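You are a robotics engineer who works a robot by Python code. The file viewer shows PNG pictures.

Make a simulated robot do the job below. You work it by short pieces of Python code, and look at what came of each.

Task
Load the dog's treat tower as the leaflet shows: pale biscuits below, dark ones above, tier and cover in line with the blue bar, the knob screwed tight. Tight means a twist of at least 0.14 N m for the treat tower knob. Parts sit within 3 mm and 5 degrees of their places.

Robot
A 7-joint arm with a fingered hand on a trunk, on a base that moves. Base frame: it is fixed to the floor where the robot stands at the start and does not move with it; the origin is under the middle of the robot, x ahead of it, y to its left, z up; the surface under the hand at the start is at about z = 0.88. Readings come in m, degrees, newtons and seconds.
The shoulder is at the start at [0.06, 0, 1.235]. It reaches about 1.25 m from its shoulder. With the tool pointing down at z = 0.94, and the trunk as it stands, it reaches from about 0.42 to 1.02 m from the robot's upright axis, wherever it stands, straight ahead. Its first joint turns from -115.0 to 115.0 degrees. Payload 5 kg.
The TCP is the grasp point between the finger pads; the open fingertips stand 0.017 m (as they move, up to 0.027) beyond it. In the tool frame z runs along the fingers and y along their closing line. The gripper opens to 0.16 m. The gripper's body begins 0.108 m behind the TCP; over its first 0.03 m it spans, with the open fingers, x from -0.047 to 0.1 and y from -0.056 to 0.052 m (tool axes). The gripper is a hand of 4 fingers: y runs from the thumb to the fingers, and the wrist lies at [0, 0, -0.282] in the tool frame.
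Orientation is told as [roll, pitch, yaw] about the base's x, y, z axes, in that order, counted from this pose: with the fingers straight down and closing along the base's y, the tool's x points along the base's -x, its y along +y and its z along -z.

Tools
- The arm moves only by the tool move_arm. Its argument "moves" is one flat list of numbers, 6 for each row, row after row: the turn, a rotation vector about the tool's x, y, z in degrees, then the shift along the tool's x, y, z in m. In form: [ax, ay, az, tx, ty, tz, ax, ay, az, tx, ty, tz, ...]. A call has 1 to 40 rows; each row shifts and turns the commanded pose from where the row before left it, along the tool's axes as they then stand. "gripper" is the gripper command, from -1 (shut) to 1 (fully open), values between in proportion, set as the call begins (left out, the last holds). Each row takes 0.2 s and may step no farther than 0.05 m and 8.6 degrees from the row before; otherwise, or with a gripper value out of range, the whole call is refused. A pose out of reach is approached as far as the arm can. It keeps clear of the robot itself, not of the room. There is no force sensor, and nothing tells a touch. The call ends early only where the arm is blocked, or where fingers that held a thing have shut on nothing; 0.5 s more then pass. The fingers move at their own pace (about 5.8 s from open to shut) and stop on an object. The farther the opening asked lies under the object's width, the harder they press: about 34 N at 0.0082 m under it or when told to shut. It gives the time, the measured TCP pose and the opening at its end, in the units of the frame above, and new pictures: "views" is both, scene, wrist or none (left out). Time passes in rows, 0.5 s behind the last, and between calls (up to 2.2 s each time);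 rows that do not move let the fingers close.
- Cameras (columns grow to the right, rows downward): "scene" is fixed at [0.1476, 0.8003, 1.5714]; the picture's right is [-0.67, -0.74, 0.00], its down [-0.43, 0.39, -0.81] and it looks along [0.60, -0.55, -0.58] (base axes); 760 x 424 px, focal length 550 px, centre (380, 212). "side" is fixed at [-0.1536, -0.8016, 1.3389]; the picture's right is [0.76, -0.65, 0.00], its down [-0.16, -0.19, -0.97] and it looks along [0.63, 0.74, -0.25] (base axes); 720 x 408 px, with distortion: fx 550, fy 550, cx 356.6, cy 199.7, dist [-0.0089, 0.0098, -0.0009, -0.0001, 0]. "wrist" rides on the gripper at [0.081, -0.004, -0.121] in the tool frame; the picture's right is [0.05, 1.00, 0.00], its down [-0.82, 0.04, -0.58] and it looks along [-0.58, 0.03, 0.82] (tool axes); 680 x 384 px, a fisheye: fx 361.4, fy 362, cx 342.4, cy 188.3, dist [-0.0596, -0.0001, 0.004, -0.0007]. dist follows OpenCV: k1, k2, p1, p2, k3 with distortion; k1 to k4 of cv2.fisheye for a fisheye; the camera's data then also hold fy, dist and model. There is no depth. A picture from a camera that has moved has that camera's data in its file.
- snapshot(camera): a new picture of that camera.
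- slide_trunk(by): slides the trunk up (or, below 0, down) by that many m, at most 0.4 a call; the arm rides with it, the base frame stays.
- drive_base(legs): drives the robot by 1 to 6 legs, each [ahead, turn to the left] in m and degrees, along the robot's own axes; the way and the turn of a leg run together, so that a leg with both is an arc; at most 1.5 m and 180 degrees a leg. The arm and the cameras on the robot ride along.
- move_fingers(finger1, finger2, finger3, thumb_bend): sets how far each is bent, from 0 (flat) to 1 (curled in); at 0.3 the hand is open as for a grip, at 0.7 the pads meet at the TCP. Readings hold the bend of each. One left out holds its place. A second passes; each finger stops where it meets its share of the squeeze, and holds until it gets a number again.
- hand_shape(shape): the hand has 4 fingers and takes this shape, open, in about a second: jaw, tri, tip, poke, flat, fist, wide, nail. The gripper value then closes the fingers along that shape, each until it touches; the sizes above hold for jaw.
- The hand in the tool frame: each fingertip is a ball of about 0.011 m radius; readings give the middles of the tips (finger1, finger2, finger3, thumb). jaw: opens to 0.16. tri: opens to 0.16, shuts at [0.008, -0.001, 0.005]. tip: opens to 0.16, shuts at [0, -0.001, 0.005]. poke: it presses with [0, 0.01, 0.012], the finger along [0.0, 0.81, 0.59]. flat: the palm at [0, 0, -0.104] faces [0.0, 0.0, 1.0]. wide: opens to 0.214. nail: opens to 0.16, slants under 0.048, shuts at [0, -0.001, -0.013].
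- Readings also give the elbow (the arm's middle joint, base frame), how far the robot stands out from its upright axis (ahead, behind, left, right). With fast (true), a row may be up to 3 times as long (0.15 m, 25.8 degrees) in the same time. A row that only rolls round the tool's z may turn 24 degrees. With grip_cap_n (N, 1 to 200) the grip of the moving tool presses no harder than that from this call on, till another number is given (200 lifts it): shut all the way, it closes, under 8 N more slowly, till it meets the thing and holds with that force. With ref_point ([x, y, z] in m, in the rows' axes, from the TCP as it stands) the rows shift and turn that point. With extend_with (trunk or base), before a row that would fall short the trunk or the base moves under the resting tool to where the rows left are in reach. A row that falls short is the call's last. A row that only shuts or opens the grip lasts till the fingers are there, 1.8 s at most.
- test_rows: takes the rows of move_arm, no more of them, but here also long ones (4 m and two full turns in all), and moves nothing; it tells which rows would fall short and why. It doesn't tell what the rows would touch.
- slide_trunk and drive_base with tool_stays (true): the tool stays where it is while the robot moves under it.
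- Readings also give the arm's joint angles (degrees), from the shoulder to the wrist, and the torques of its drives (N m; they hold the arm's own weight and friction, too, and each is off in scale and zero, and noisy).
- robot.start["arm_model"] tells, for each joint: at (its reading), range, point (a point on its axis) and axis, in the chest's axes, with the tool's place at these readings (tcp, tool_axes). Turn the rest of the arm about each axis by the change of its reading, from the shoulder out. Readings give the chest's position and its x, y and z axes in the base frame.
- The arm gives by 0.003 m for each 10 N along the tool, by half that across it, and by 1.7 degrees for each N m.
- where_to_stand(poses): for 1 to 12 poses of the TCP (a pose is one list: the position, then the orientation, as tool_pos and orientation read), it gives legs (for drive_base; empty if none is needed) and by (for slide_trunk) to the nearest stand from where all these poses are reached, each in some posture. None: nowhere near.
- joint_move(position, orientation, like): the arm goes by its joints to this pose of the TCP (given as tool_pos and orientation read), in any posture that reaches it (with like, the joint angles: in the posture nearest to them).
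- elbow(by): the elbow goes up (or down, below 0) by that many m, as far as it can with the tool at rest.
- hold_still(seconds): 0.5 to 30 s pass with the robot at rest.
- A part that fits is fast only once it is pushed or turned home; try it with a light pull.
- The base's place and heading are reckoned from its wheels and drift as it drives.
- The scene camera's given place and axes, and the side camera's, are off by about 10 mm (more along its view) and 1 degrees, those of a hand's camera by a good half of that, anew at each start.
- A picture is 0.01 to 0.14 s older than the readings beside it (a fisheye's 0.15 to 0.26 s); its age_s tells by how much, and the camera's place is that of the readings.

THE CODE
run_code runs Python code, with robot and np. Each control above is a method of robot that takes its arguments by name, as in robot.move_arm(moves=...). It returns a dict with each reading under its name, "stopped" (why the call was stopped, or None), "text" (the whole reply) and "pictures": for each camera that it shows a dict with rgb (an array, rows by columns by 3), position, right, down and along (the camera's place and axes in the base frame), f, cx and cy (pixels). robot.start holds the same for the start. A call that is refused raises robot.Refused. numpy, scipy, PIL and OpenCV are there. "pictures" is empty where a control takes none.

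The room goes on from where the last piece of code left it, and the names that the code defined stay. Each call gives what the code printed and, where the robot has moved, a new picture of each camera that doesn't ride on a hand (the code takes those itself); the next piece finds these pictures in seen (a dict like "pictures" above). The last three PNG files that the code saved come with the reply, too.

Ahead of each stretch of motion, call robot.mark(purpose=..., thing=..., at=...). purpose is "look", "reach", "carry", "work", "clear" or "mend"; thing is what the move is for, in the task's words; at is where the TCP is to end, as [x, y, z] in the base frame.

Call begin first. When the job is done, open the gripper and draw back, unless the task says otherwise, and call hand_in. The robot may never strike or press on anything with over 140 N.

Request:
begin()

```text
The code runs in /workdir/runs/start0.
time: 0.0
tool_pos: [0.5617, -0.3026, 1.154]
orientation: [0.0, 0.0, -0.1]
width: 0.1601
shape: jaw
bend: [0.3, 0.3, 0.3, 0.3]
fingertips: [[0.0296, 0.0901, 0.0069], [0.0002, 0.0898, 0.007], [-0.0292, 0.0905, 0.0067], [-0.0004, -0.0914, 0.0049]]
joint angles: [53.6, 20.6, 27.1, 110.4, -11.7, 51.7, -110.7]
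joint torques: [0.34, -22.28, 1.97, -15.35, 0.16, 0.25, 0.08]
elbow: [0.2023, -0.1606, 1.6896]
trunk travel left (down, up): [-0.59, 0.4]
robot x, y, heading: [-0.0006, 0.0027, 0.1]
stands out: [0.626, 0.31, 0.35, 0.412]
chest position: [-0.0002, -0.0002, 1.2353]
chest axes: [[1.0, 0.0, -0.0001], [0.0, 1.0, 0.0001], [0.0001, -0.0001, 1.0]]
at 0 s; pictures: scene, side
```

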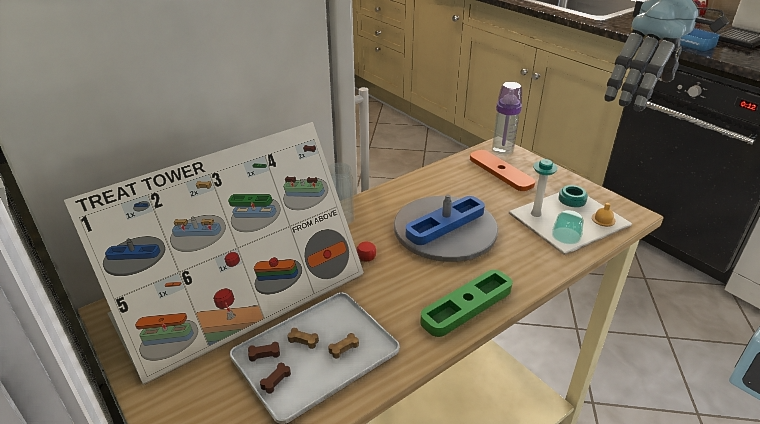

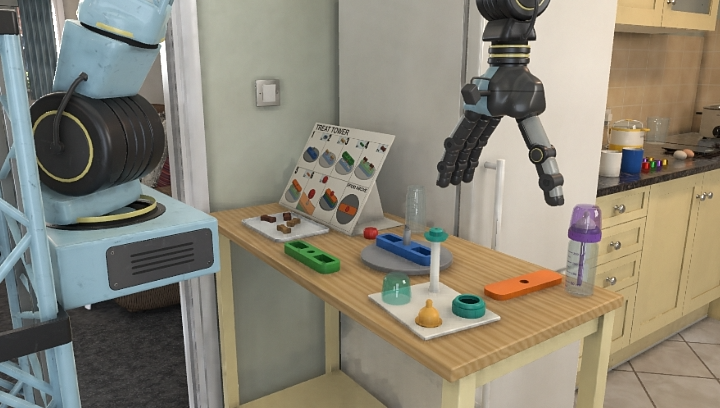

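```python
from PIL import Image
import cv2
print(robot.start.keys())
print(robot.start['arm_model'])
P=robot.start['pictures']
for k,v in P.items(): print(k,{a:b for a,b in v.items() if a!='rgb'})
def crop(p,box,s,name):
    im=Image.fromarray(p['rgb'] if isinstance(p,dict) else p).crop(box); im=im.resize((int(im.width*s),int(im.height*s)),Image.BICUBIC); im.save(name)
crop(P['scene'],(50,110,390,400),4,'a.png')
w=robot.snapshot(camera='wrist')
print(w['text'])
W0=w['pictures']['wrist']
print({a:b for a,b in W0.items() if a!='rgb'})
crop(W0,(0,0,680,384),2,'b.png')
crop(P['scene'],(340,130,640,350),4.5,'c.png')
```

```text
dict_keys(['stopped', 'text', 'time', 'tool_pos', 'orientation', 'width', 'shape', 'bend', 'fingertips', 'joint angles', 'joint torques', 'elbow', 'trunk travel left (down, up)', 'robot x, y, heading', 'stands out', 'chest position', 'chest axes', 'pictures', 'arm_model'])
{'at': [53.59, 20.64, 27.05, 110.37, -11.74, 51.67, -110.7], 'range': [[-112.0, 112.0], [-18.0, 155.0], [-147.0, 147.0], [2.0, 147.0], [-164.0, 164.0], [-115.0, 115.0], [-172.0, 172.0]], 'point': [[0.0599, 0.0001, -0.0999], [0.0599, 0.0001, 0.0001], [0.0913, -0.0424, 0.1402], [0.2015, -0.1588, 0.4537], [0.3312, -0.2171, 0.3955], [0.5612, -0.3039, 0.2012], [0.5613, -0.3039, 0.1312]], 'axis': [[0.0001, -0.0001, -1.0], [0.8047, 0.5936, 0.0], [0.2092, -0.2836, 0.9359], [0.464, 0.8712, 0.1603], [0.7341, -0.277, -0.62], [0.3534, 0.9355, 0.0006], [0.0005, 0.0004, -1.0]], 'slides': [False, False, False, False, False, False, False], 'tcp': [0.5614, -0.3038, -0.0805], 'tool_axes': [[-1.0, 0.0, -0.0005], [0.0, 1.0, 0.0004], [0.0005, 0.0004, -1.0]]}
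scene {'position': array([0.1476, 0.8003, 1.5714]), 'right': array([-0.6702, -0.7422,  0.    ]), 'down': array([-0.4311,  0.3893, -0.814 ]), 'along': array([ 0.6041, -0.5455, -0.5809]), 'f': 550.2, 'cx': 380.0, 'cy': 212.0, 'age_s': 0.026}
wrist {'position': array([ 0.4813, -0.3085,  1.2744]), 'right': array([-0.0507,  0.9987,  0.0014]), 'down': array([0.8165, 0.0407, 0.5758]), 'along': array([ 0.5751,  0.0304, -0.8175]), 'f': 361.4, 'cx': 342.4, 'cy': 188.3, 'fy': 362.0, 'dist': array([-0.0596, -0.0001,  0.004 , -0.0007]), 'model': 'fisheye', 'age_s': 0.206}
side {'position': array([-0.1536, -0.8016,  1.3389]), 'right': array([ 0.7627, -0.6467,  0.    ]), 'down': array([-0.1586, -0.187 , -0.9695]), 'along': array([ 0.627 ,  0.7394, -0.2452]), 'f': 550.0, 'cx': 356.6, 'cy': 199.7, 'fy': 550.0, 'dist': array([-0.0089,  0.0098, -0.0009, -0.0001,  0.    ]), 'model': 'radial', 'age_s': 0.031}
taken
{'position': array([ 0.4813, -0.3085,  1.2744]), 'right': array([-0.0507,  0.9987,  0.0014]), 'down': array([0.8165, 0.0407, 0.5758]), 'along': array([ 0.5751,  0.0304, -0.8175]), 'f': 361.4, 'cx': 342.4, 'cy': 188.3, 'fy': 362.0, 'dist': array([-0.0596, -0.0001,  0.004 , -0.0007]), 'model': 'fisheye', 'age_s': 0.206}
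at 0 s; pictures: a.png, b.png, c.png
```

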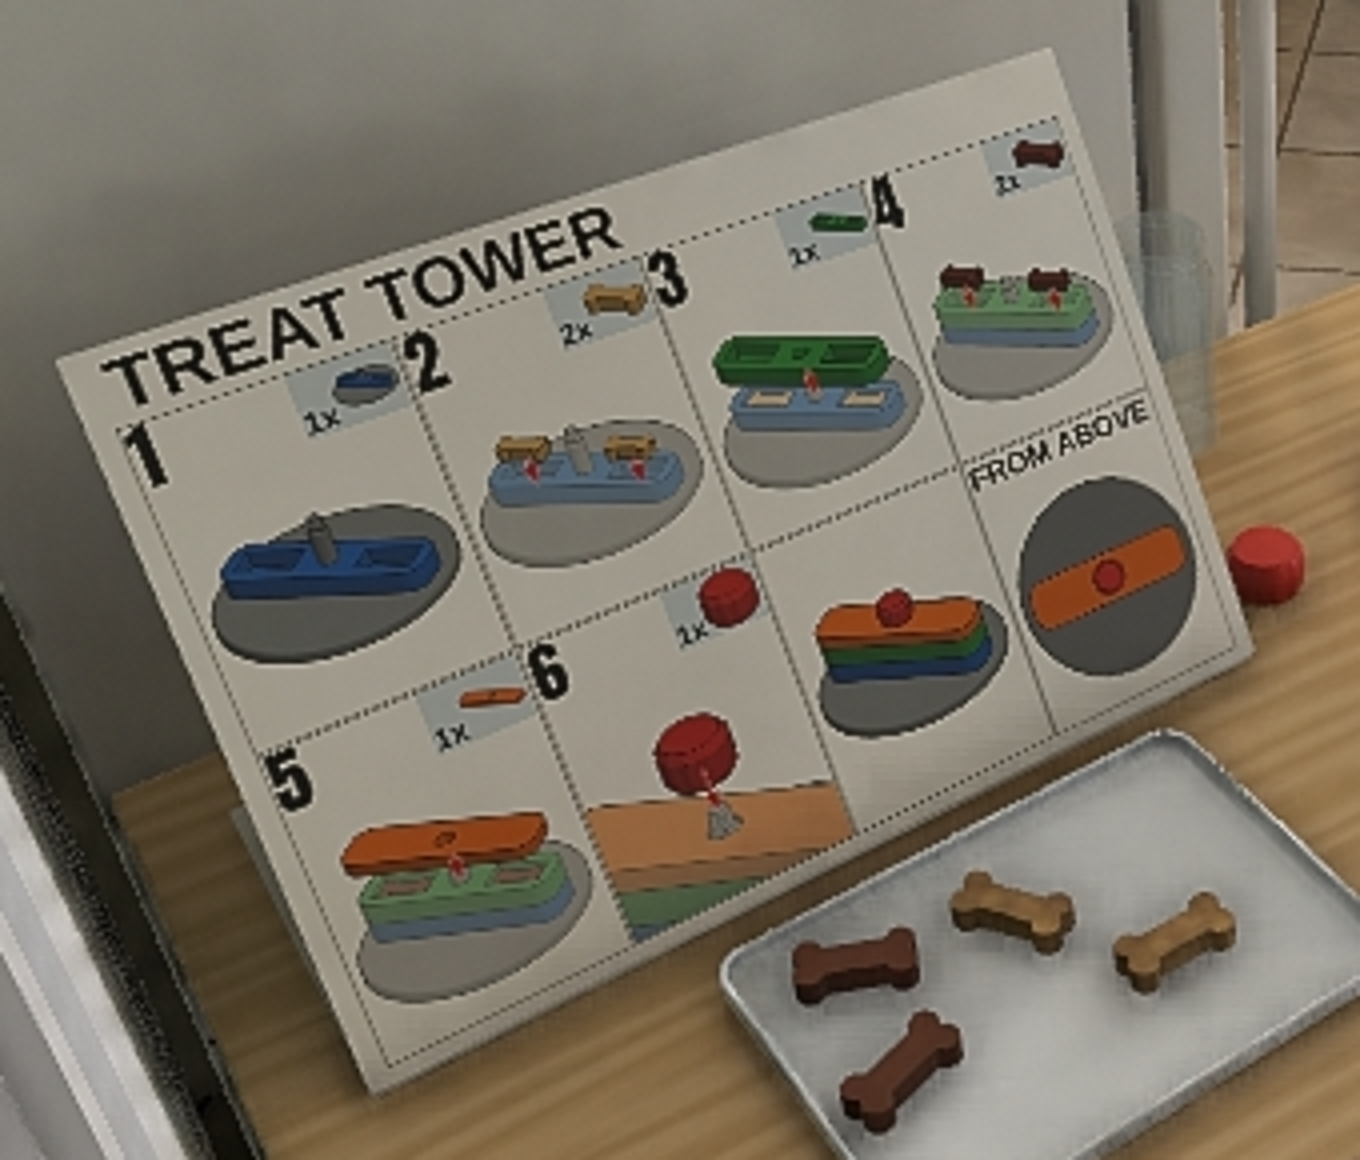

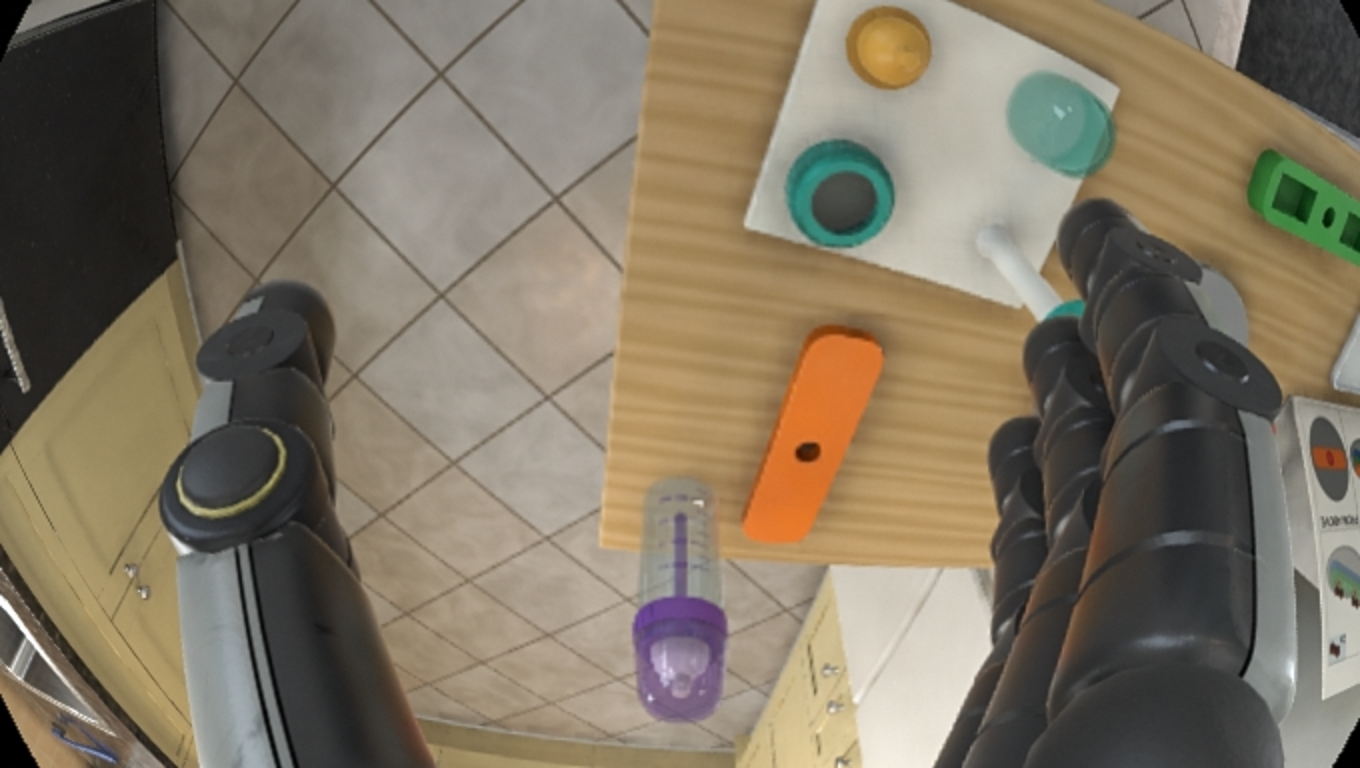

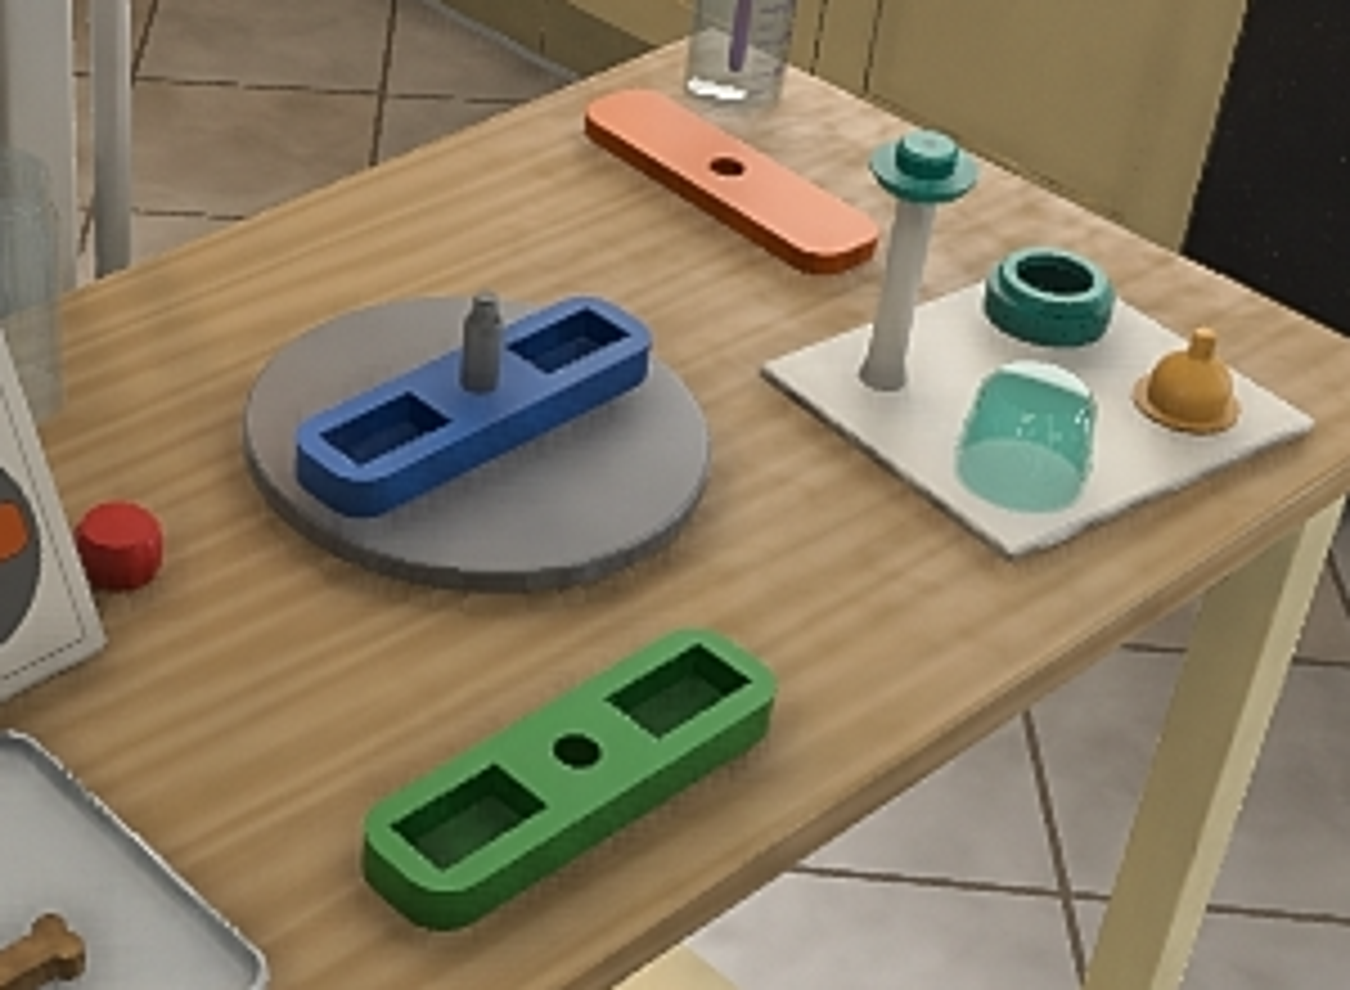

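```python
S0=P['scene']; D0=P['side']
crop(D0,(230,170,470,300),6,'a.png')
crop(D0,(340,180,640,380),5,'b.png')
crop(S0,(220,280,410,424),7,'c.png')
s2=robot.snapshot(camera='scene')
print(s2['text'], np.abs(s2['pictures']['scene']['rgb'].astype(int)-S0['rgb']).mean())
def Rc(p): return np.array([p['right'],p['down'],p['along']]).T
def ray(p,uv):
    uv=np.atleast_2d(np.array(uv,float))
    K=np.array([[p['f'],0,p['cx']],[0,p.get('fy',p['f']),p['cy']],[0,0,1]])
    if p.get('model')=='fisheye': n=cv2.fisheye.undistortPoints(uv[:,None],K,np.array(p['dist']))[:,0]
    elif 'dist' in p: n=cv2.undistortPoints(uv[:,None],K,np.array(p['dist']))[:,0]
    else: n=(uv-[p['cx'],p['cy']])/p['f']
    d=np.c_[n,np.ones(len(n))]@Rc(p).T
    return d/np.linalg.norm(d,axis=1)[:,None]
def proj(p,X):
    X=np.atleast_2d(np.array(X,float)); c=(X-p['position'])@Rc(p)
    fx=p['f'];fy=p.get('fy',fx)
    x=c[:,0]/c[:,2];y=c[:,1]/c[:,2]
    if p.get('model')=='fisheye':
        r=np.hypot(c[:,0],c[:,1])+1e-12;t=np.arctan2(r,c[:,2]);k=p['dist']
        td=t*(1+k[0]*t**2+k[1]*t**4+k[2]*t**6+k[3]*t**8);x=c[:,0]/r*td;y=c[:,1]/r*td
    elif 'dist' in p:
        k1,k2,p1,p2,k3=p['dist'];r2=x*x+y*y;f=1+k1*r2+k2*r2**2+k3*r2**3
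        x,y=x*f+2*p1*x*y+p2*(r2+2*x*x),y*f+p1*(r2+2*y*y)+2*p2*x*y
    return np.c_[fx*x+p['cx'],fy*y+p['cy']]
def onz(p,uv,z):
    d=ray(p,uv);t=(z-p['position'][2])/d[:,2];return p['position']+d*t[:,None]
def tri(obs):
    A=np.zeros((3,3));b=np.zeros(3)
    for p,uv in obs:
        d=ray(p,uv)[0];M=np.eye(3)-np.outer(d,d);A+=M;b+=M@p['position']
    X=np.linalg.solve(A,b)
    return X,[np.round(proj(p,X)[0]-uv,1) for p,uv in obs]
np.set_printoptions(precision=4,suppress=True)
```

```text
taken 0.800080685203575
at 0 s; pictures: a.png, b.png, c.png
```

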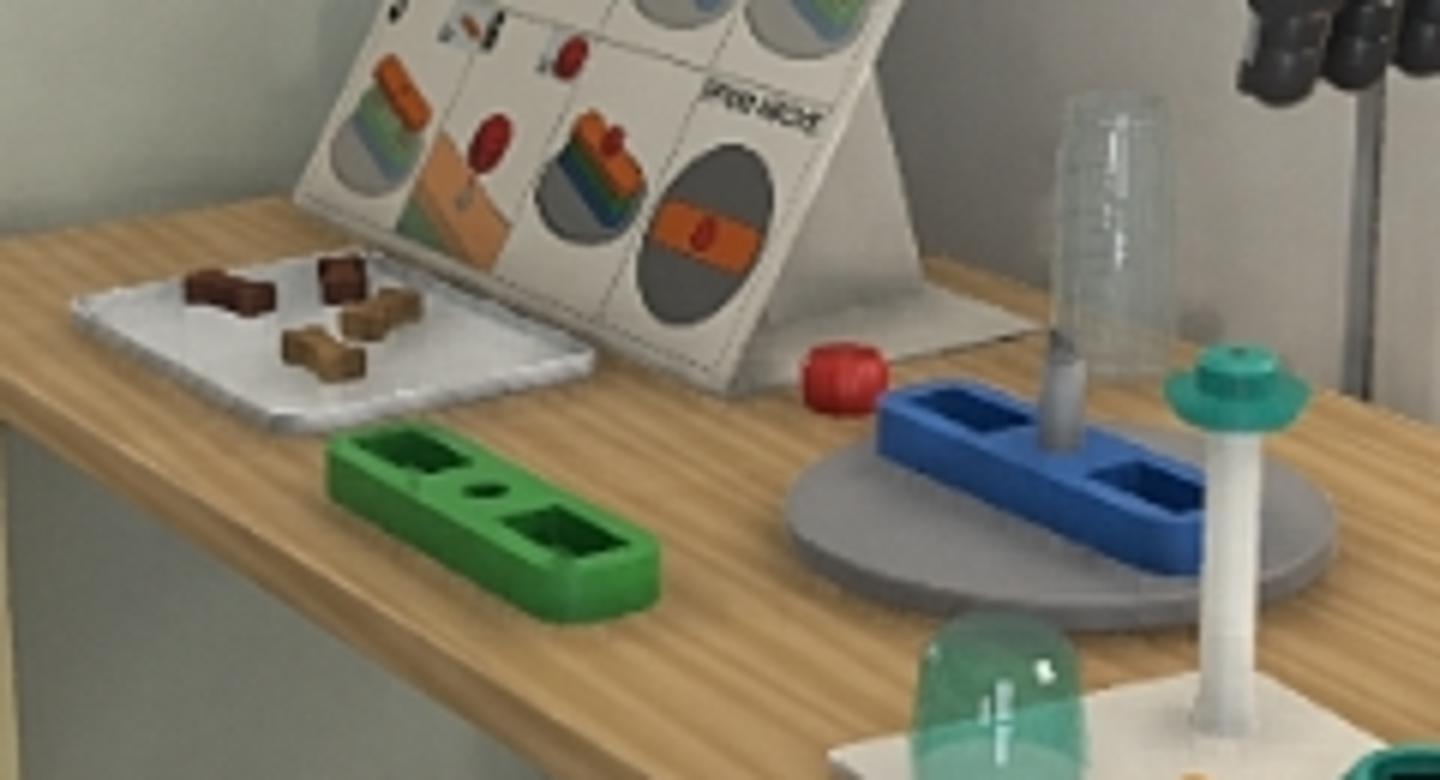

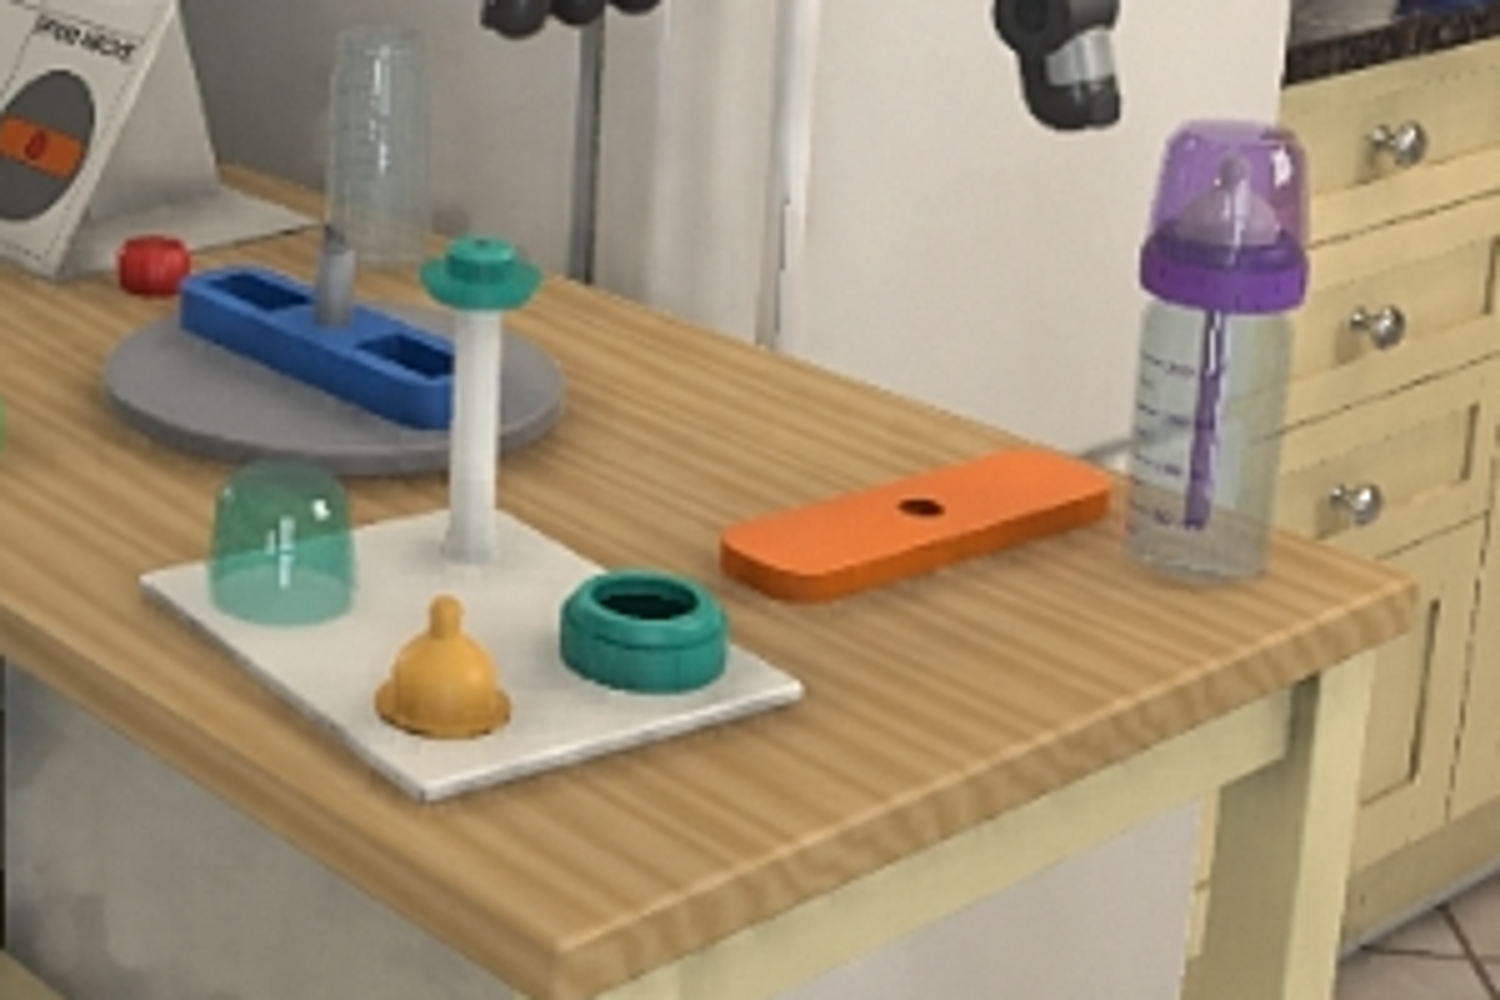

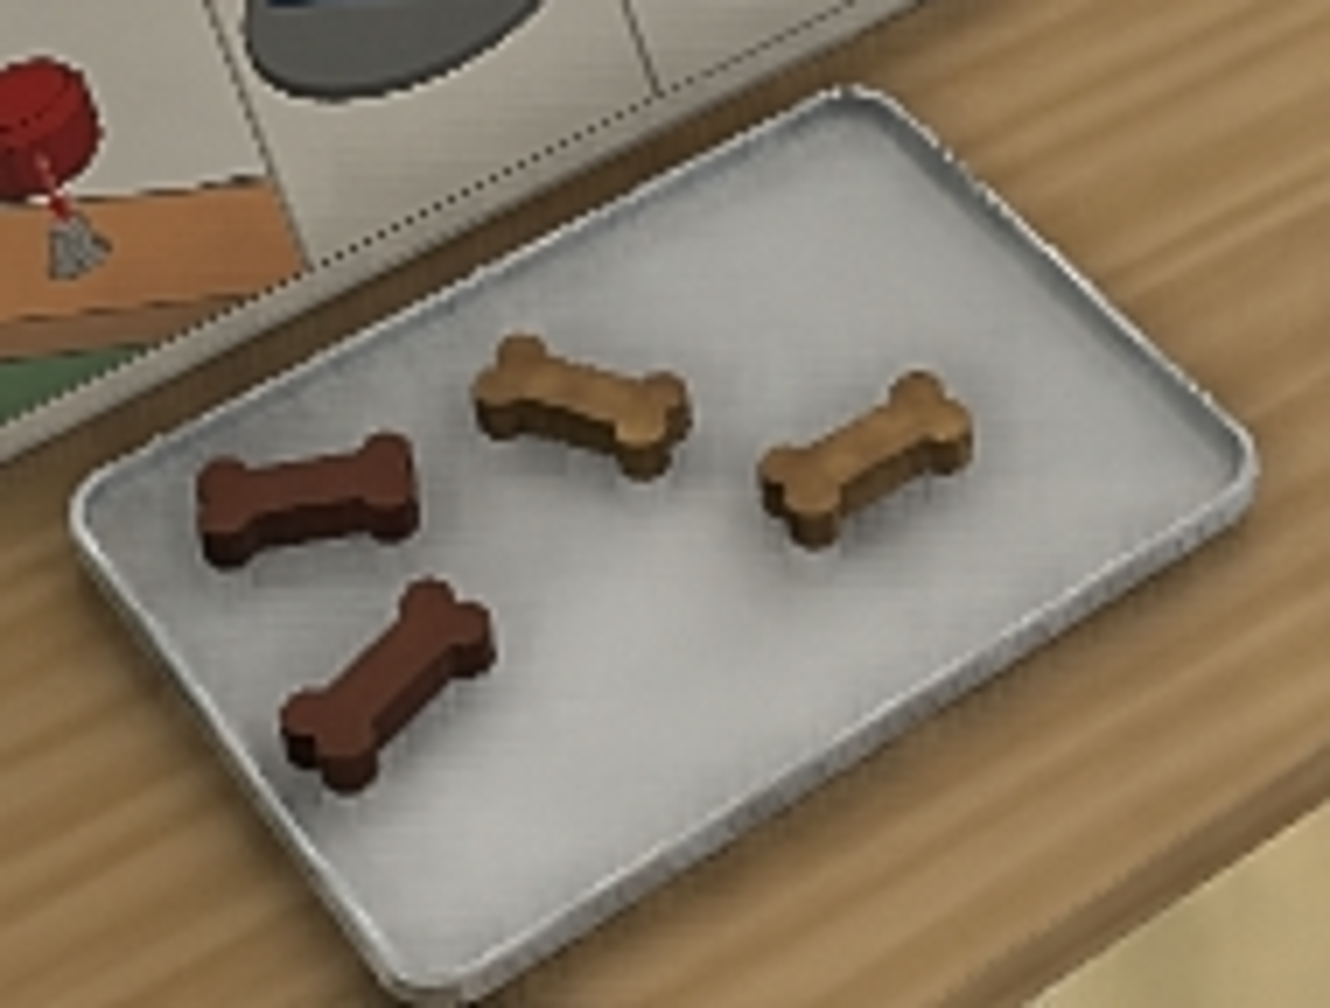

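```python
def c2(box,s): return lambda x,y:(box[0]+x/s,box[1]+y/s)
sc=c2((340,130),4.5); sa=c2((230,170),6); sb=c2((340,180),5); st=c2((220,280),7); wb=c2((0,0),2); sl=c2((50,110),4)
pts={
'post_top':[(S0,sc(485,298)),(D0,sa(1063,335))],
'post_base':[(S0,sc(480,383)),(D0,sa(1061,445))],
'green_hole':[(S0,sc(576,750)),(D0,sa(486,490)),(W0,wb(1329,217))],
'or_hole':[(S0,sc(727,166)),(D0,sb(921,507)),(W0,wb(807,452))],
'knob_top':[(S0,sc(119,524)),(D0,sa(845,353))],
'mat1':[(S0,sc(762,371)),(D0,sb(497,508)),(W0,wb(1022,308))],
'mat2':[(S0,sc(1012,550)),(D0,sb(140,579)),(W0,wb(1119,90))],
'mat3':[(S0,sc(1313,423)),(D0,sb(424,792))],
'mat4':[(D0,sb(803,686)),(W0,wb(745,228))],
'ring':[(S0,sc(1053,273)),(D0,sb(645,599)),(W0,wb(843,201))],
'vent':[(S0,sc(928,145)),(D0,sb(482,245))],
'pale1':[(S0,st(865,445)),(D0,sa(324,342))],
'pale2':[(S0,st(583,392)),(D0,sa(382,302))],
'dark1':[(S0,st(307,483)),(D0,sa(342,267))],
'dark2':[(S0,st(387,670)),(D0,sa(230,281))],
'leaf_br':[(S0,sl(1253,652)),(D0,sa(724,392))],
'leaf_bl':[(S0,sl(372,1094)),(D0,sa(294,200))],
'leaf_tr':[(S0,sl(1050,47)),(D0,(395,135))],
'leaf_tl':[(S0,sl(56,359)),(D0,(316,122))],
'clear_top':[(S0,sl(1160,228)),(D0,sa(1120,100))],
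'purple_top':[(S0,(512,85)),(D0,sb(1233,130))],
}
for k,o in pts.items():
    X,e=tri(o);print(k,X,e)
```

```text
post_top [0.7453 0.077  0.9541] [array([-0.5, -2.4]), array([-1.2,  1.7])]
post_base [0.7446 0.0767 0.9079] [array([-0.6, -2.6]), array([-1.4,  1.9])]
green_hole [0.5632 0.2193 0.896 ] [array([-0.6, -1.9]), array([-1.9,  0.3]), array([-1.3,  0.2])]
or_hole [ 0.8161 -0.2024  0.8822] [array([-1. , -2.8]), array([-1.3,  1.8]), array([-0.1, -1.9])]
knob_top [0.7904 0.2573 0.8947] [array([-0.6, -2.6]), array([-1.2,  1.6])]
mat1 [ 0.6916 -0.0689  0.8747] [array([-1.5, -3.1]), array([-3.6,  1. ]), array([-3.4, -1. ])]
mat2 [ 0.526  -0.0318  0.8781] [array([-0.3, -1. ]), array([-1.2,  0.6]), array([-0.7,  0.3])]
mat3 [ 0.4863 -0.2242  0.8747] [array([-0.6, -1.5]), array([-1.3,  1.5])]
mat4 [ 0.6499 -0.2641  0.8799] [array([-0.3,  0. ]), array([-0.4,  0.3])]
ring [ 0.6211 -0.2107  0.9002] [array([ 0.1, -1.7]), array([-1.1,  2.2]), array([1. , 1.1])]
vent [ 0.6441 -0.1024  1.0081] [array([-0.5, -2.8]), array([-1.6,  2.4])]
pale1 [0.6332 0.4427 0.8887] [array([-0.9, -2.8]), array([-1.2,  1.2])]
pale2 [0.6907 0.4808 0.8881] [array([-0.9, -3.1]), array([-1.2,  1.3])]
dark1 [0.7095 0.5437 0.8889] [array([-0.8, -2.9]), array([-1.1,  1.2])]
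dark2 [0.6539 0.5589 0.8887] [array([-0.9, -3.1]), array([-1.2,  1.1])]
leaf_br [0.7533 0.2981 0.8743] [array([-0.7, -2.6]), array([-1.2,  1.5])]
leaf_bl [0.7869 0.7114 0.8764] [array([-0.9, -3.8]), array([-1.2,  1.3])]
leaf_tr [0.9018 0.2843 1.1338] [array([-0.5, -4. ]), array([-1.1,  2.4])]
leaf_tl [0.936  0.6983 1.1341] [array([-0.9, -4.3]), array([-0.9,  1.6])]
clear_top [0.9198 0.2136 1.    ] [array([-0.4, -2.3]), array([-0.9,  1.5])]
purple_top [ 0.8768 -0.2901  1.0519] [array([-0.1, -3. ]), array([-1.7,  3.3])]
at 0 s; pictures: none, as the robot has not moved
```

```python
from scipy.spatial.transform import Rotation as Rot, Slerp
from scipy.optimize import least_squares
def adj(p,d):
    q=dict(p);R=Rc(p)@Rot.from_rotvec(d[3:6]).as_matrix();q['position']=p['position']+Rc(p)@d[:3]
    q['right'],q['down'],q['along']=R.T;return q
names=list(pts)
def res(x):
    cams={id(S0):adj(S0,x[:6]),id(D0):adj(D0,x[6:12]),id(W0):adj(W0,x[12:18])}
    r=[x[:12]/np.tile([.007,.007,.012,.012,.012,.012],2),x[12:18]/np.array([.004,.004,.006,.007,.007,.007])]
    for i,k in enumerate(names):
        X=x[18+3*i:21+3*i]
        for p,uv in pts[k]: r.append((proj(cams[id(p)],X)[0]-uv)/0.6)
    return np.concatenate(r)
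x0=np.r_[np.zeros(18),np.concatenate([tri(pts[k])[0] for k in names])]
so=least_squares(res,x0,loss='soft_l1');x=so.x
print(x[:18].reshape(3,6),so.cost)
for i,k in enumerate(names):print(k,x[18+3*i:21+3*i])
S=adj(S0,x[:6]);D=adj(D0,x[6:12])
PP={k:x[18+3*i:21+3*i] for i,k in enumerate(names)}
def hd(a,b): d=b-a;return np.degrees(np.arctan2(d[1],d[0])),np.linalg.norm(d)
zb=PP['pale1'][2]
for k,l in {'pale1':[(783,466),(813,493),(916,390),(946,420)],'pale2':[(520,354),(497,384),(664,391),(641,424)],'dark1':[(220,477),(225,510),(387,452),(393,486)],'dark2':[(306,710),(343,738),(427,600),(465,624)]}.items():
    X=onz(S,[st(*a) for a in l],zb);print(k,X.mean(0),hd(X[:2].mean(0),X[2:].mean(0)),hd(X[0],X[1]),hd(X[2],X[3]))
for k,z,l in [('blue',PP['post_base'][2],[(317,435),(360,466),(451,421),(408,391),(504,346),(546,375),(629,334),(586,307)]),('green',PP['green_hole'][2],[(389,828),(441,871),(549,805),(496,763),(604,699),(656,739),(753,680),(700,642)])]:
    X=onz(S,[sc(*a) for a in l],z);print(k,X.mean(0),hd(X[:4].mean(0),X[4:].mean(0)),hd(X[0],X[1]),hd(X[1],X[2]),X[:4].mean(0),X[4:].mean(0))
X=onz(S,[sc(610,98),sc(850,247)],PP['or_hole'][2]);print(X,hd(*X))
print(robot.test_rows(moves=[0,0,-90,-0.18,0.38,0.2])['text'])
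print(robot.test_rows(moves=[0,0,90,-0.18,0.38,0.2]))
```

```text
[[-0.     -0.0024 -0.0079  0.01    0.0059  0.0027]
 [ 0.003   0.0002  0.0045  0.0023 -0.0051 -0.005 ]
 [ 0.0002 -0.0012  0.0005  0.0026 -0.0026  0.0009]] 11.999353594267173
post_top [0.739  0.072  0.9649]
post_base [0.7383 0.0715 0.919 ]
green_hole [0.5604 0.2116 0.9022]
or_hole [ 0.8051 -0.207   0.8958]
knob_top [0.7847 0.2525 0.9053]
mat1 [ 0.6839 -0.0737  0.8863]
mat2 [ 0.5223 -0.0394  0.8878]
mat3 [ 0.4797 -0.231   0.8869]
mat4 [ 0.6438 -0.2655  0.8877]
ring [ 0.6133 -0.2162  0.9132]
vent [ 0.6371 -0.108   1.019 ]
pale1 [0.6297 0.4379 0.8964]
pale2 [0.6868 0.4762 0.8963]
dark1 [0.7057 0.5393 0.8972]
dark2 [0.6505 0.5546 0.8962]
leaf_br [0.7482 0.2931 0.8843]
leaf_bl [0.7822 0.707  0.885 ]
leaf_tr [0.8944 0.2815 1.1436]
leaf_tl [0.9284 0.6952 1.1431]
clear_top [0.9124 0.2099 1.012 ]
purple_top [ 0.866  -0.2922  1.0656]
pale1 [0.6303 0.4374 0.8964] (np.float64(-95.1912632545353), np.float64(0.0369613808540822)) (np.float64(-179.47507270508768), np.float64(0.010829773547116155)) (np.float64(176.24956495701068), np.float64(0.011758331015151745))
pale2 [0.6879 0.4762 0.8964] (np.float64(-151.14735642299127), np.float64(0.03698174951584679)) (np.float64(113.49112076751891), np.float64(0.010267514564593901)) (np.float64(114.26196188016415), np.float64(0.010987643910575062))
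dark1 [0.707  0.5387 0.8964] (np.float64(-121.36732674268433), np.float64(0.037605761236885776)) (np.float64(154.72692022327107), np.float64(0.010063538668634405)) (np.float64(153.82737810867786), np.float64(0.010460059179876045))
dark2 [0.651  0.5544 0.8964] (np.float64(-78.52160715903557), np.float64(0.036824705463176774)) (np.float64(-170.7807195224816), np.float64(0.011631888675550718)) (np.float64(-167.63078329059815), np.float64(0.01137593954798924))
blue [0.7385 0.0727 0.919 ] (np.float64(-94.78361817228675), np.float64(0.11479853552382285)) (np.float64(175.5197836189563), np.float64(0.029070402647398935)) (np.float64(-94.45806447812843), np.float64(0.054648917365857044)) [0.7433 0.1299 0.919 ] [0.7337 0.0155 0.919 ]
green [0.5604 0.2115 0.9022] (np.float64(-94.5735616385202), np.float64(0.1152845767912011)) (np.float64(176.49073098828197), np.float64(0.028154079486746975)) (np.float64(-94.75075639254032), np.float64(0.05568521842364186)) [0.565  0.269  0.9022] [0.5558 0.154  0.9022]
[[ 0.8977 -0.2194  0.8958]
 [ 0.7114 -0.1867  0.8958]] (np.float64(170.0358304276376), np.float64(0.18915350324030564))
every row is in reach
fingertips at the last pose, as now bent (base frame): [[0.652, 0.046, 0.947], [0.652, 0.076, 0.947], [0.652, 0.106, 0.947], [0.834, 0.076, 0.95]]
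{'stopped': None, 'text': 'every row is in reach\nfingertips at the last pose, as now bent (base frame): [[0.832, 0.106, 0.947], [0.832, 0.076, 0.947], [0.832, 0.046, 0.947], [0.65, 0.076, 0.95]]', 'every row is in reach': '', 'fingertips at the last pose, as now bent (base frame)': [[0.832, 0.106, 0.947], [0.832, 0.076, 0.947], [0.832, 0.046, 0.947], [0.65, 0.076, 0.95]], 'pictures': {}}
at 0 s; pictures: scene, side
```

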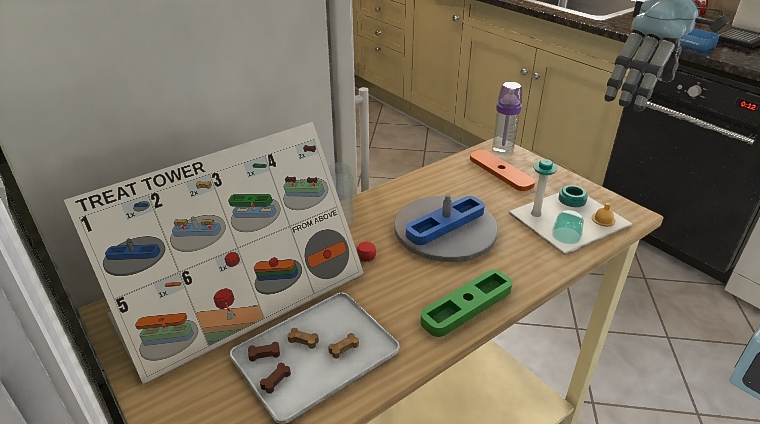

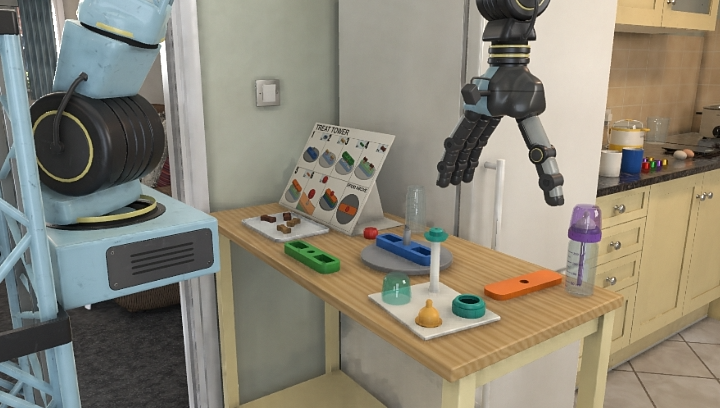

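```python
from scipy.ndimage import gaussian_filter, map_coordinates
def Rz(a): return Rot.from_euler('z',a,degrees=True).as_matrix()
def circ(cx,cy,r,n=32): t=np.arange(n)*2*np.pi/n;return np.c_[cx+r*np.cos(t),cy+r*np.sin(t)]
def bis_parts(a,b,r,w): return [circ(sx*a,sy*b,r) for sx in(-1,1) for sy in(-1,1)]+[np.array([[-a,-w],[a,-w],[a,w],[-a,w]])]
def fill(p,polys,box,ss=8,hull=False):
    m=np.zeros(((box[3]-box[1])*ss,(box[2]-box[0])*ss),np.uint8)
    for X in polys:
        uv=np.round(((proj(p,X)-box[:2])*ss-0.5)*16).astype(np.int32)
        if hull: uv=cv2.convexHull(uv)
        cv2.fillPoly(m,[uv],255,cv2.LINE_8,4)
    return cv2.resize(m.astype(np.float32)/255,(box[2]-box[0],box[3]-box[1]),interpolation=cv2.INTER_AREA)
def to3(o,z,c,R): return np.c_[o,np.full(len(o),z)]@R.T+c
def bis_res(p,box,c,R,sh,sig=0.6):
    parts=bis_parts(*sh[:4])
    top=fill(p,[to3(o,0,c,R) for o in parts],box); al=fill(p,[np.r_[to3(o,0,c,R),to3(o,-sh[4],c,R)] for o in parts],box,hull=True)
    A=np.stack([gaussian_filter(m,sig).ravel() for m in(top,al-top,1-al)],1)
    I=p['rgb'][box[1]:box[3],box[0]:box[2]].reshape(-1,3).astype(float)
    return (A@np.linalg.lstsq(A,I,rcond=None)[0]-I).ravel()
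def gn(f,x0,st,it=12):
    x=np.array(x0,float);st=np.array(st,float)
    for _ in range(it):
        r=f(x);J=np.stack([(f(x+st*e)-f(x-st*e))/2 for e in np.eye(len(x))],1)
        d=-np.linalg.lstsq(J,r,rcond=None)[0];d/=max(1,np.abs(d).max()/4);x+=d*st
        if np.abs(d).max()<0.03:break
    return x,np.sqrt(np.mean(f(x)**2))
B={'pale1':[.6303,.4374,84.8],'pale2':[.6879,.4762,28.9],'dark1':[.707,.5387,58.6],'dark2':[.651,.5544,101.5]}
for k,b in B.items():
    u=proj(S,[b[0],b[1],zb-.006])[0].astype(int);box=np.array([u[0]-20,u[1]-(18 if k=='dark2' else 14),u[0]+21,u[1]+(19 if k!='dark1' else 13)])
    xx,e=gn(lambda x:bis_res(S,box,np.r_[x[:2],zb],Rz(x[2]),x[3:]),b+[.0185,.0055,.0055,.0065,.013],[.0004,.0004,1,.0004,.0004,.0004,.0004,.0005])
    print(k,xx,e)
crop(D0,(420,60,580,220),6,'a.png')
```

```text
pale1 [ 0.6302  0.4374 84.8853  0.0181  0.0054  0.0064  0.0076  0.0122] 13.73873820240647
pale2 [ 0.6879  0.4763 28.1648  0.0181  0.0052  0.0063  0.0072  0.0125] 13.645073181989638
dark1 [ 0.7068  0.5395 59.4583  0.0182  0.005   0.0061  0.0069  0.0121] 14.55537571475274
dark2 [  0.6509   0.5547 102.8028   0.0184   0.0052   0.0061   0.007    0.0116] 19.31019734137359
at 0 s; pictures: a.png
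```

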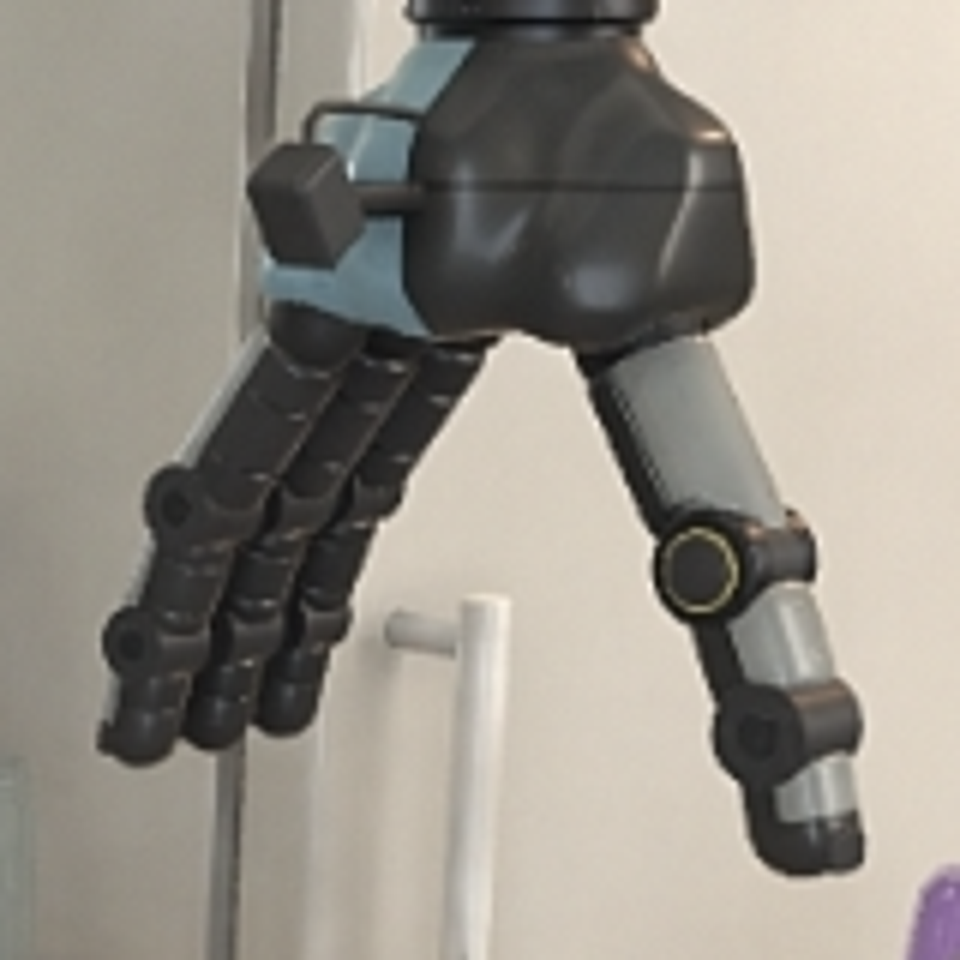

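```python
R0=np.diag([-1.,1,-1])
def Rof(o): return Rot.from_euler('xyz',o,degrees=True).as_matrix()@R0
def Ry_(yaw): return Rof([0,0,yaw])
cmd={'p':np.array(robot.start['tool_pos'],float),'R':Rof(robot.start['orientation'])}
LOG=[]; WV=[dict(p=W0,r=robot.start,name='start')]
def plan(wps,v=0.04,w=8.0,rad=0.03,acc=0.3,vend=None):
    # wps: (pos, yaw or R); corners rounded, eased start and end
    ps=[cmd['p']]+[np.array(a,float) for a,_ in wps]
    Rs=[cmd['R']]+[(Ry_(b) if np.isscalar(b) else b) for _,b in wps]
    L=[max(np.linalg.norm(ps[i+1]-ps[i])/v,np.degrees(Rot.from_matrix(Rs[i].T@Rs[i+1]).magnitude())/w,1e-3) for i in range(len(wps))]
    T=np.r_[0,np.cumsum(L)];sl_=Slerp(T,Rot.from_matrix(np.array(Rs)));ps=np.array(ps)
    lin=lambda s:np.array([np.interp(s,T,ps[:,k]) for k in range(3)])
    def pos(s):
        for i in range(1,len(T)-1):
            h=min(rad/v,L[i-1]/2,L[i]/2)
            if abs(s-T[i])<h:
                u=(s-T[i]+h)/(2*h);return (1-u)**2*lin(T[i]-h)+2*u*(1-u)*ps[i]+u*u*lin(T[i]+h)
        return lin(s)
    s=np.linspace(0,T[-1],2001);m=(s[1:]+s[:-1])/2
    sp=np.minimum(1,np.minimum(np.sqrt(2*acc*m),np.sqrt(2*(vend or acc)*(T[-1]-m))))
    t=np.r_[0,np.cumsum(np.diff(s)/sp)];n=max(1,int(np.ceil(t[-1])))
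    ss=np.clip(np.interp(np.arange(1,n+1)*t[-1]/n,t,s),0,T[-1])
    rows=[];p,R=cmd['p'],cmd['R']
    for a in ss:
        p2,R2=pos(a),sl_(a).as_matrix()
        rows.append(np.r_[np.degrees(Rot.from_matrix(R.T@R2).as_rotvec()),R.T@(p2-p)]);p,R=p2,R2
    return np.array(rows),p,R
def show(r):
    print('t',r['time'],'stop',r['stopped'],'pos',r['tool_pos'],'ori',r['orientation'],'w',r['width'],'| cmd',cmd['p'],Rot.from_matrix(cmd['R']@R0).as_euler('xyz',degrees=True).round(2))
    print('  tips',r['fingertips'],'\n  q',r['joint angles'],'tau',r['joint torques'])
def go(wps,name=None,gripper=None,cap=None,pre=0,post=0,**kw):
    global last,W
    rows,p,R=plan(wps,**kw) if wps else (np.zeros((0,6)),cmd['p'],cmd['R'])
    rows=np.r_[np.zeros((pre,6)),rows,np.zeros((post,6))]
    a=dict(moves=[float(v) for v in rows.ravel()])
    if gripper is not None:a['gripper']=float(gripper)
    if cap is not None:a['grip_cap_n']=cap
    r=robot.move_arm(**a);cmd['p'],cmd['R']=p,R;last=r;LOG.append(r);print(len(rows),'rows');show(r)
    if r['stopped']:print(r['text'])
    if name: snap(name)
    return r
def snap(name):
    global W
    W=robot.snapshot(camera='wrist')['pictures']['wrist']
    WV.append(dict(p=W,r=last,name=name,S=robot.snapshot(camera='scene')['pictures']['scene'],D=robot.snapshot(camera='side')['pictures']['side']))
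    crop(W,(0,0,680,384),2,'w.png')
def g(w): return w/0.08-1
robot.mark(purpose='reach',thing='first pale biscuit',at=[0.630,0.437,0.902])
r=robot.hand_shape(shape='tip');print(r['text'])
r=go([([0.615,0.10,1.085],48)],name='pass',gripper=g(0.10))
```

```text
time: 0.9
tool_pos: [0.5617, -0.3027, 1.154]
orientation: [0.0, 0.0, -0.1]
width: 0.1601
shape: tip
bend: [0.06, 0.3, 0.06, 0.25]
fingertips: [[0.0302, 0.1182, -0.009], [0.0002, 0.0898, 0.007], [-0.0293, 0.1173, -0.0092], [-0.0006, -0.0929, 0.0035]]
joint angles: [53.6, 20.6, 27.1, 110.4, -11.7, 51.7, -110.7]
joint torques: [-0.01, -22.09, 2.06, -15.46, 0.1, 0.4, 0.15]
elbow: [0.2023, -0.1606, 1.6896]
trunk travel left (down, up): [-0.59, 0.4]
robot x, y, heading: [-0.0006, 0.0027, 0.1]
stands out: [0.626, 0.31, 0.35, 0.412]
chest position: [-0.0002, -0.0002, 1.2353]
chest axes: [[1.0, 0.0, -0.0001], [0.0, 1.0, 0.0001], [0.0001, -0.0001, 1.0]]
14 rows
t 4.2 stop None pos [0.6145, 0.0993, 1.0863] ori [0.0, 0.0, 48.1] w 0.0979 | cmd [0.615 0.1   1.085] [ 0.  0. 48.]
  tips [[0.0302, 0.1248, -0.0153], [0.0003, 0.0598, 0.0056], [-0.0301, 0.1247, -0.0145], [-0.0002, -0.0614, 0.0043]] 
  q [22.3, 26.6, 39.5, 116.5, -24.0, 45.0, -106.4] tau [0.86, -21.79, 3.85, -13.48, 0.24, 0.28, 0.08]
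at 4 s; pictures: scene, side, w.png
```

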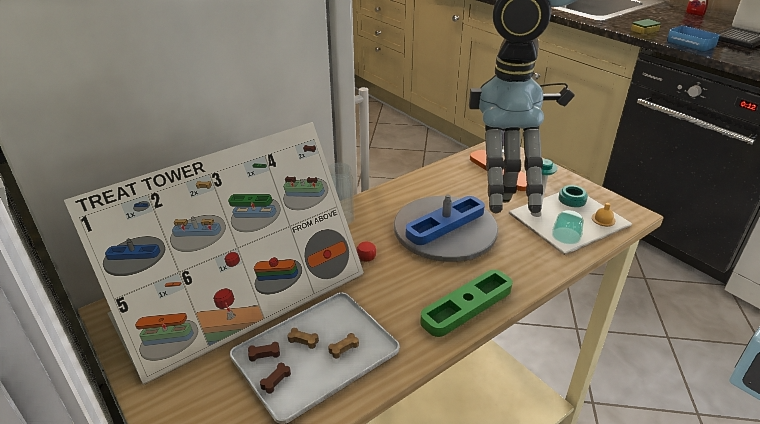

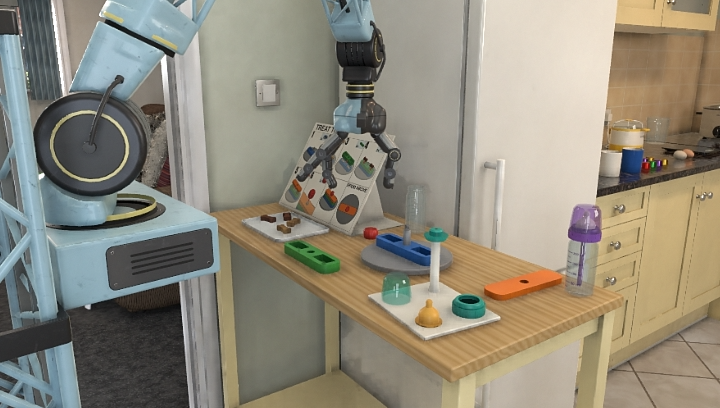

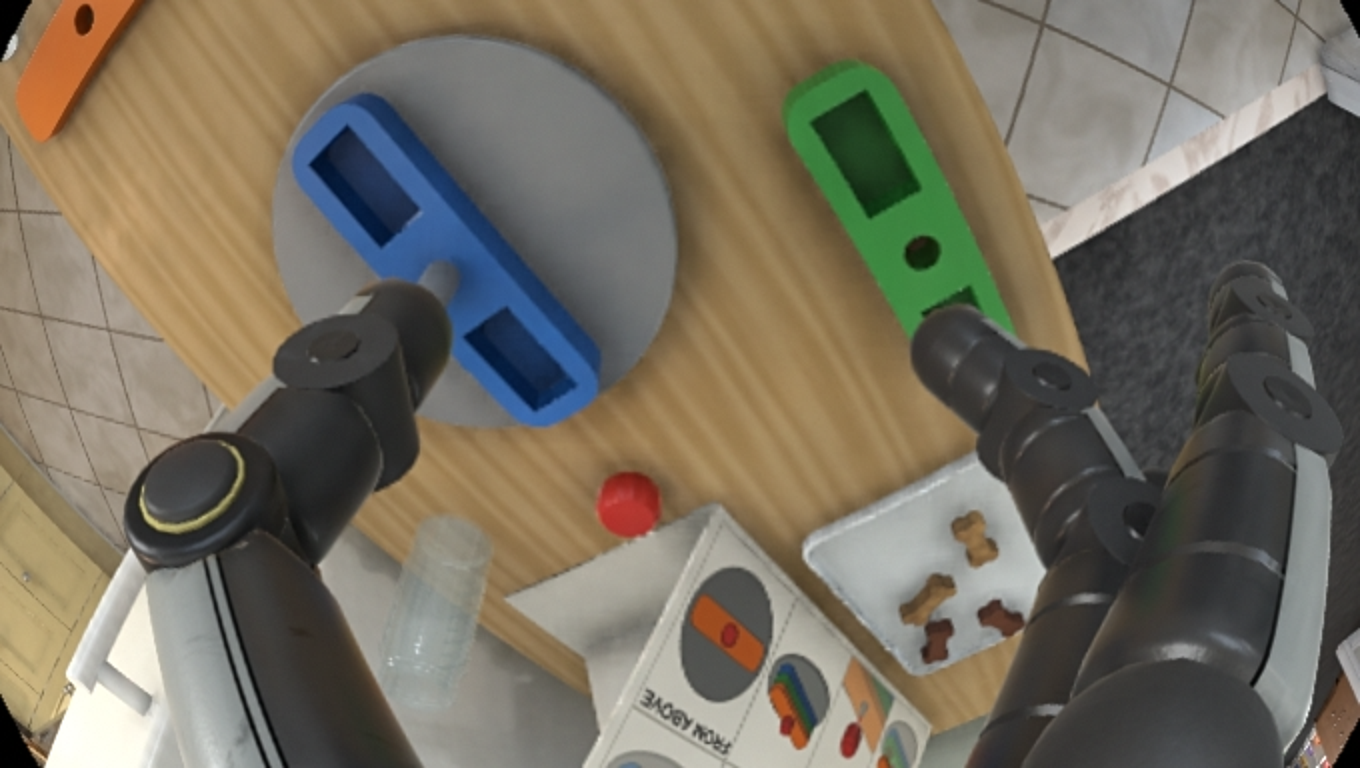

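```python
r=go([([0.629,0.425,0.99],84.9),([0.630,0.437,0.945],84.9)],name='pale1_above',gripper=g(0.036))
```

```text
13 rows
t 7.2 stop None pos [0.6278, 0.4369, 0.9451] ori [0.0, -0.2, 85.2] w 0.0347 | cmd [0.63  0.437 0.945] [ 0.   0.  84.9]
  tips [[0.0302, 0.1248, -0.0153], [0.0003, 0.0278, 0.0062], [-0.0301, 0.1247, -0.0145], [0.0002, -0.0303, 0.0037]] 
  q [-11.2, 52.8, 38.9, 94.5, -42.1, 48.2, -107.0] tau [0.85, -33.04, 6.53, -11.13, 0.13, 0.31, 0.07]
at 7 s; pictures: scene, side, w.png
```

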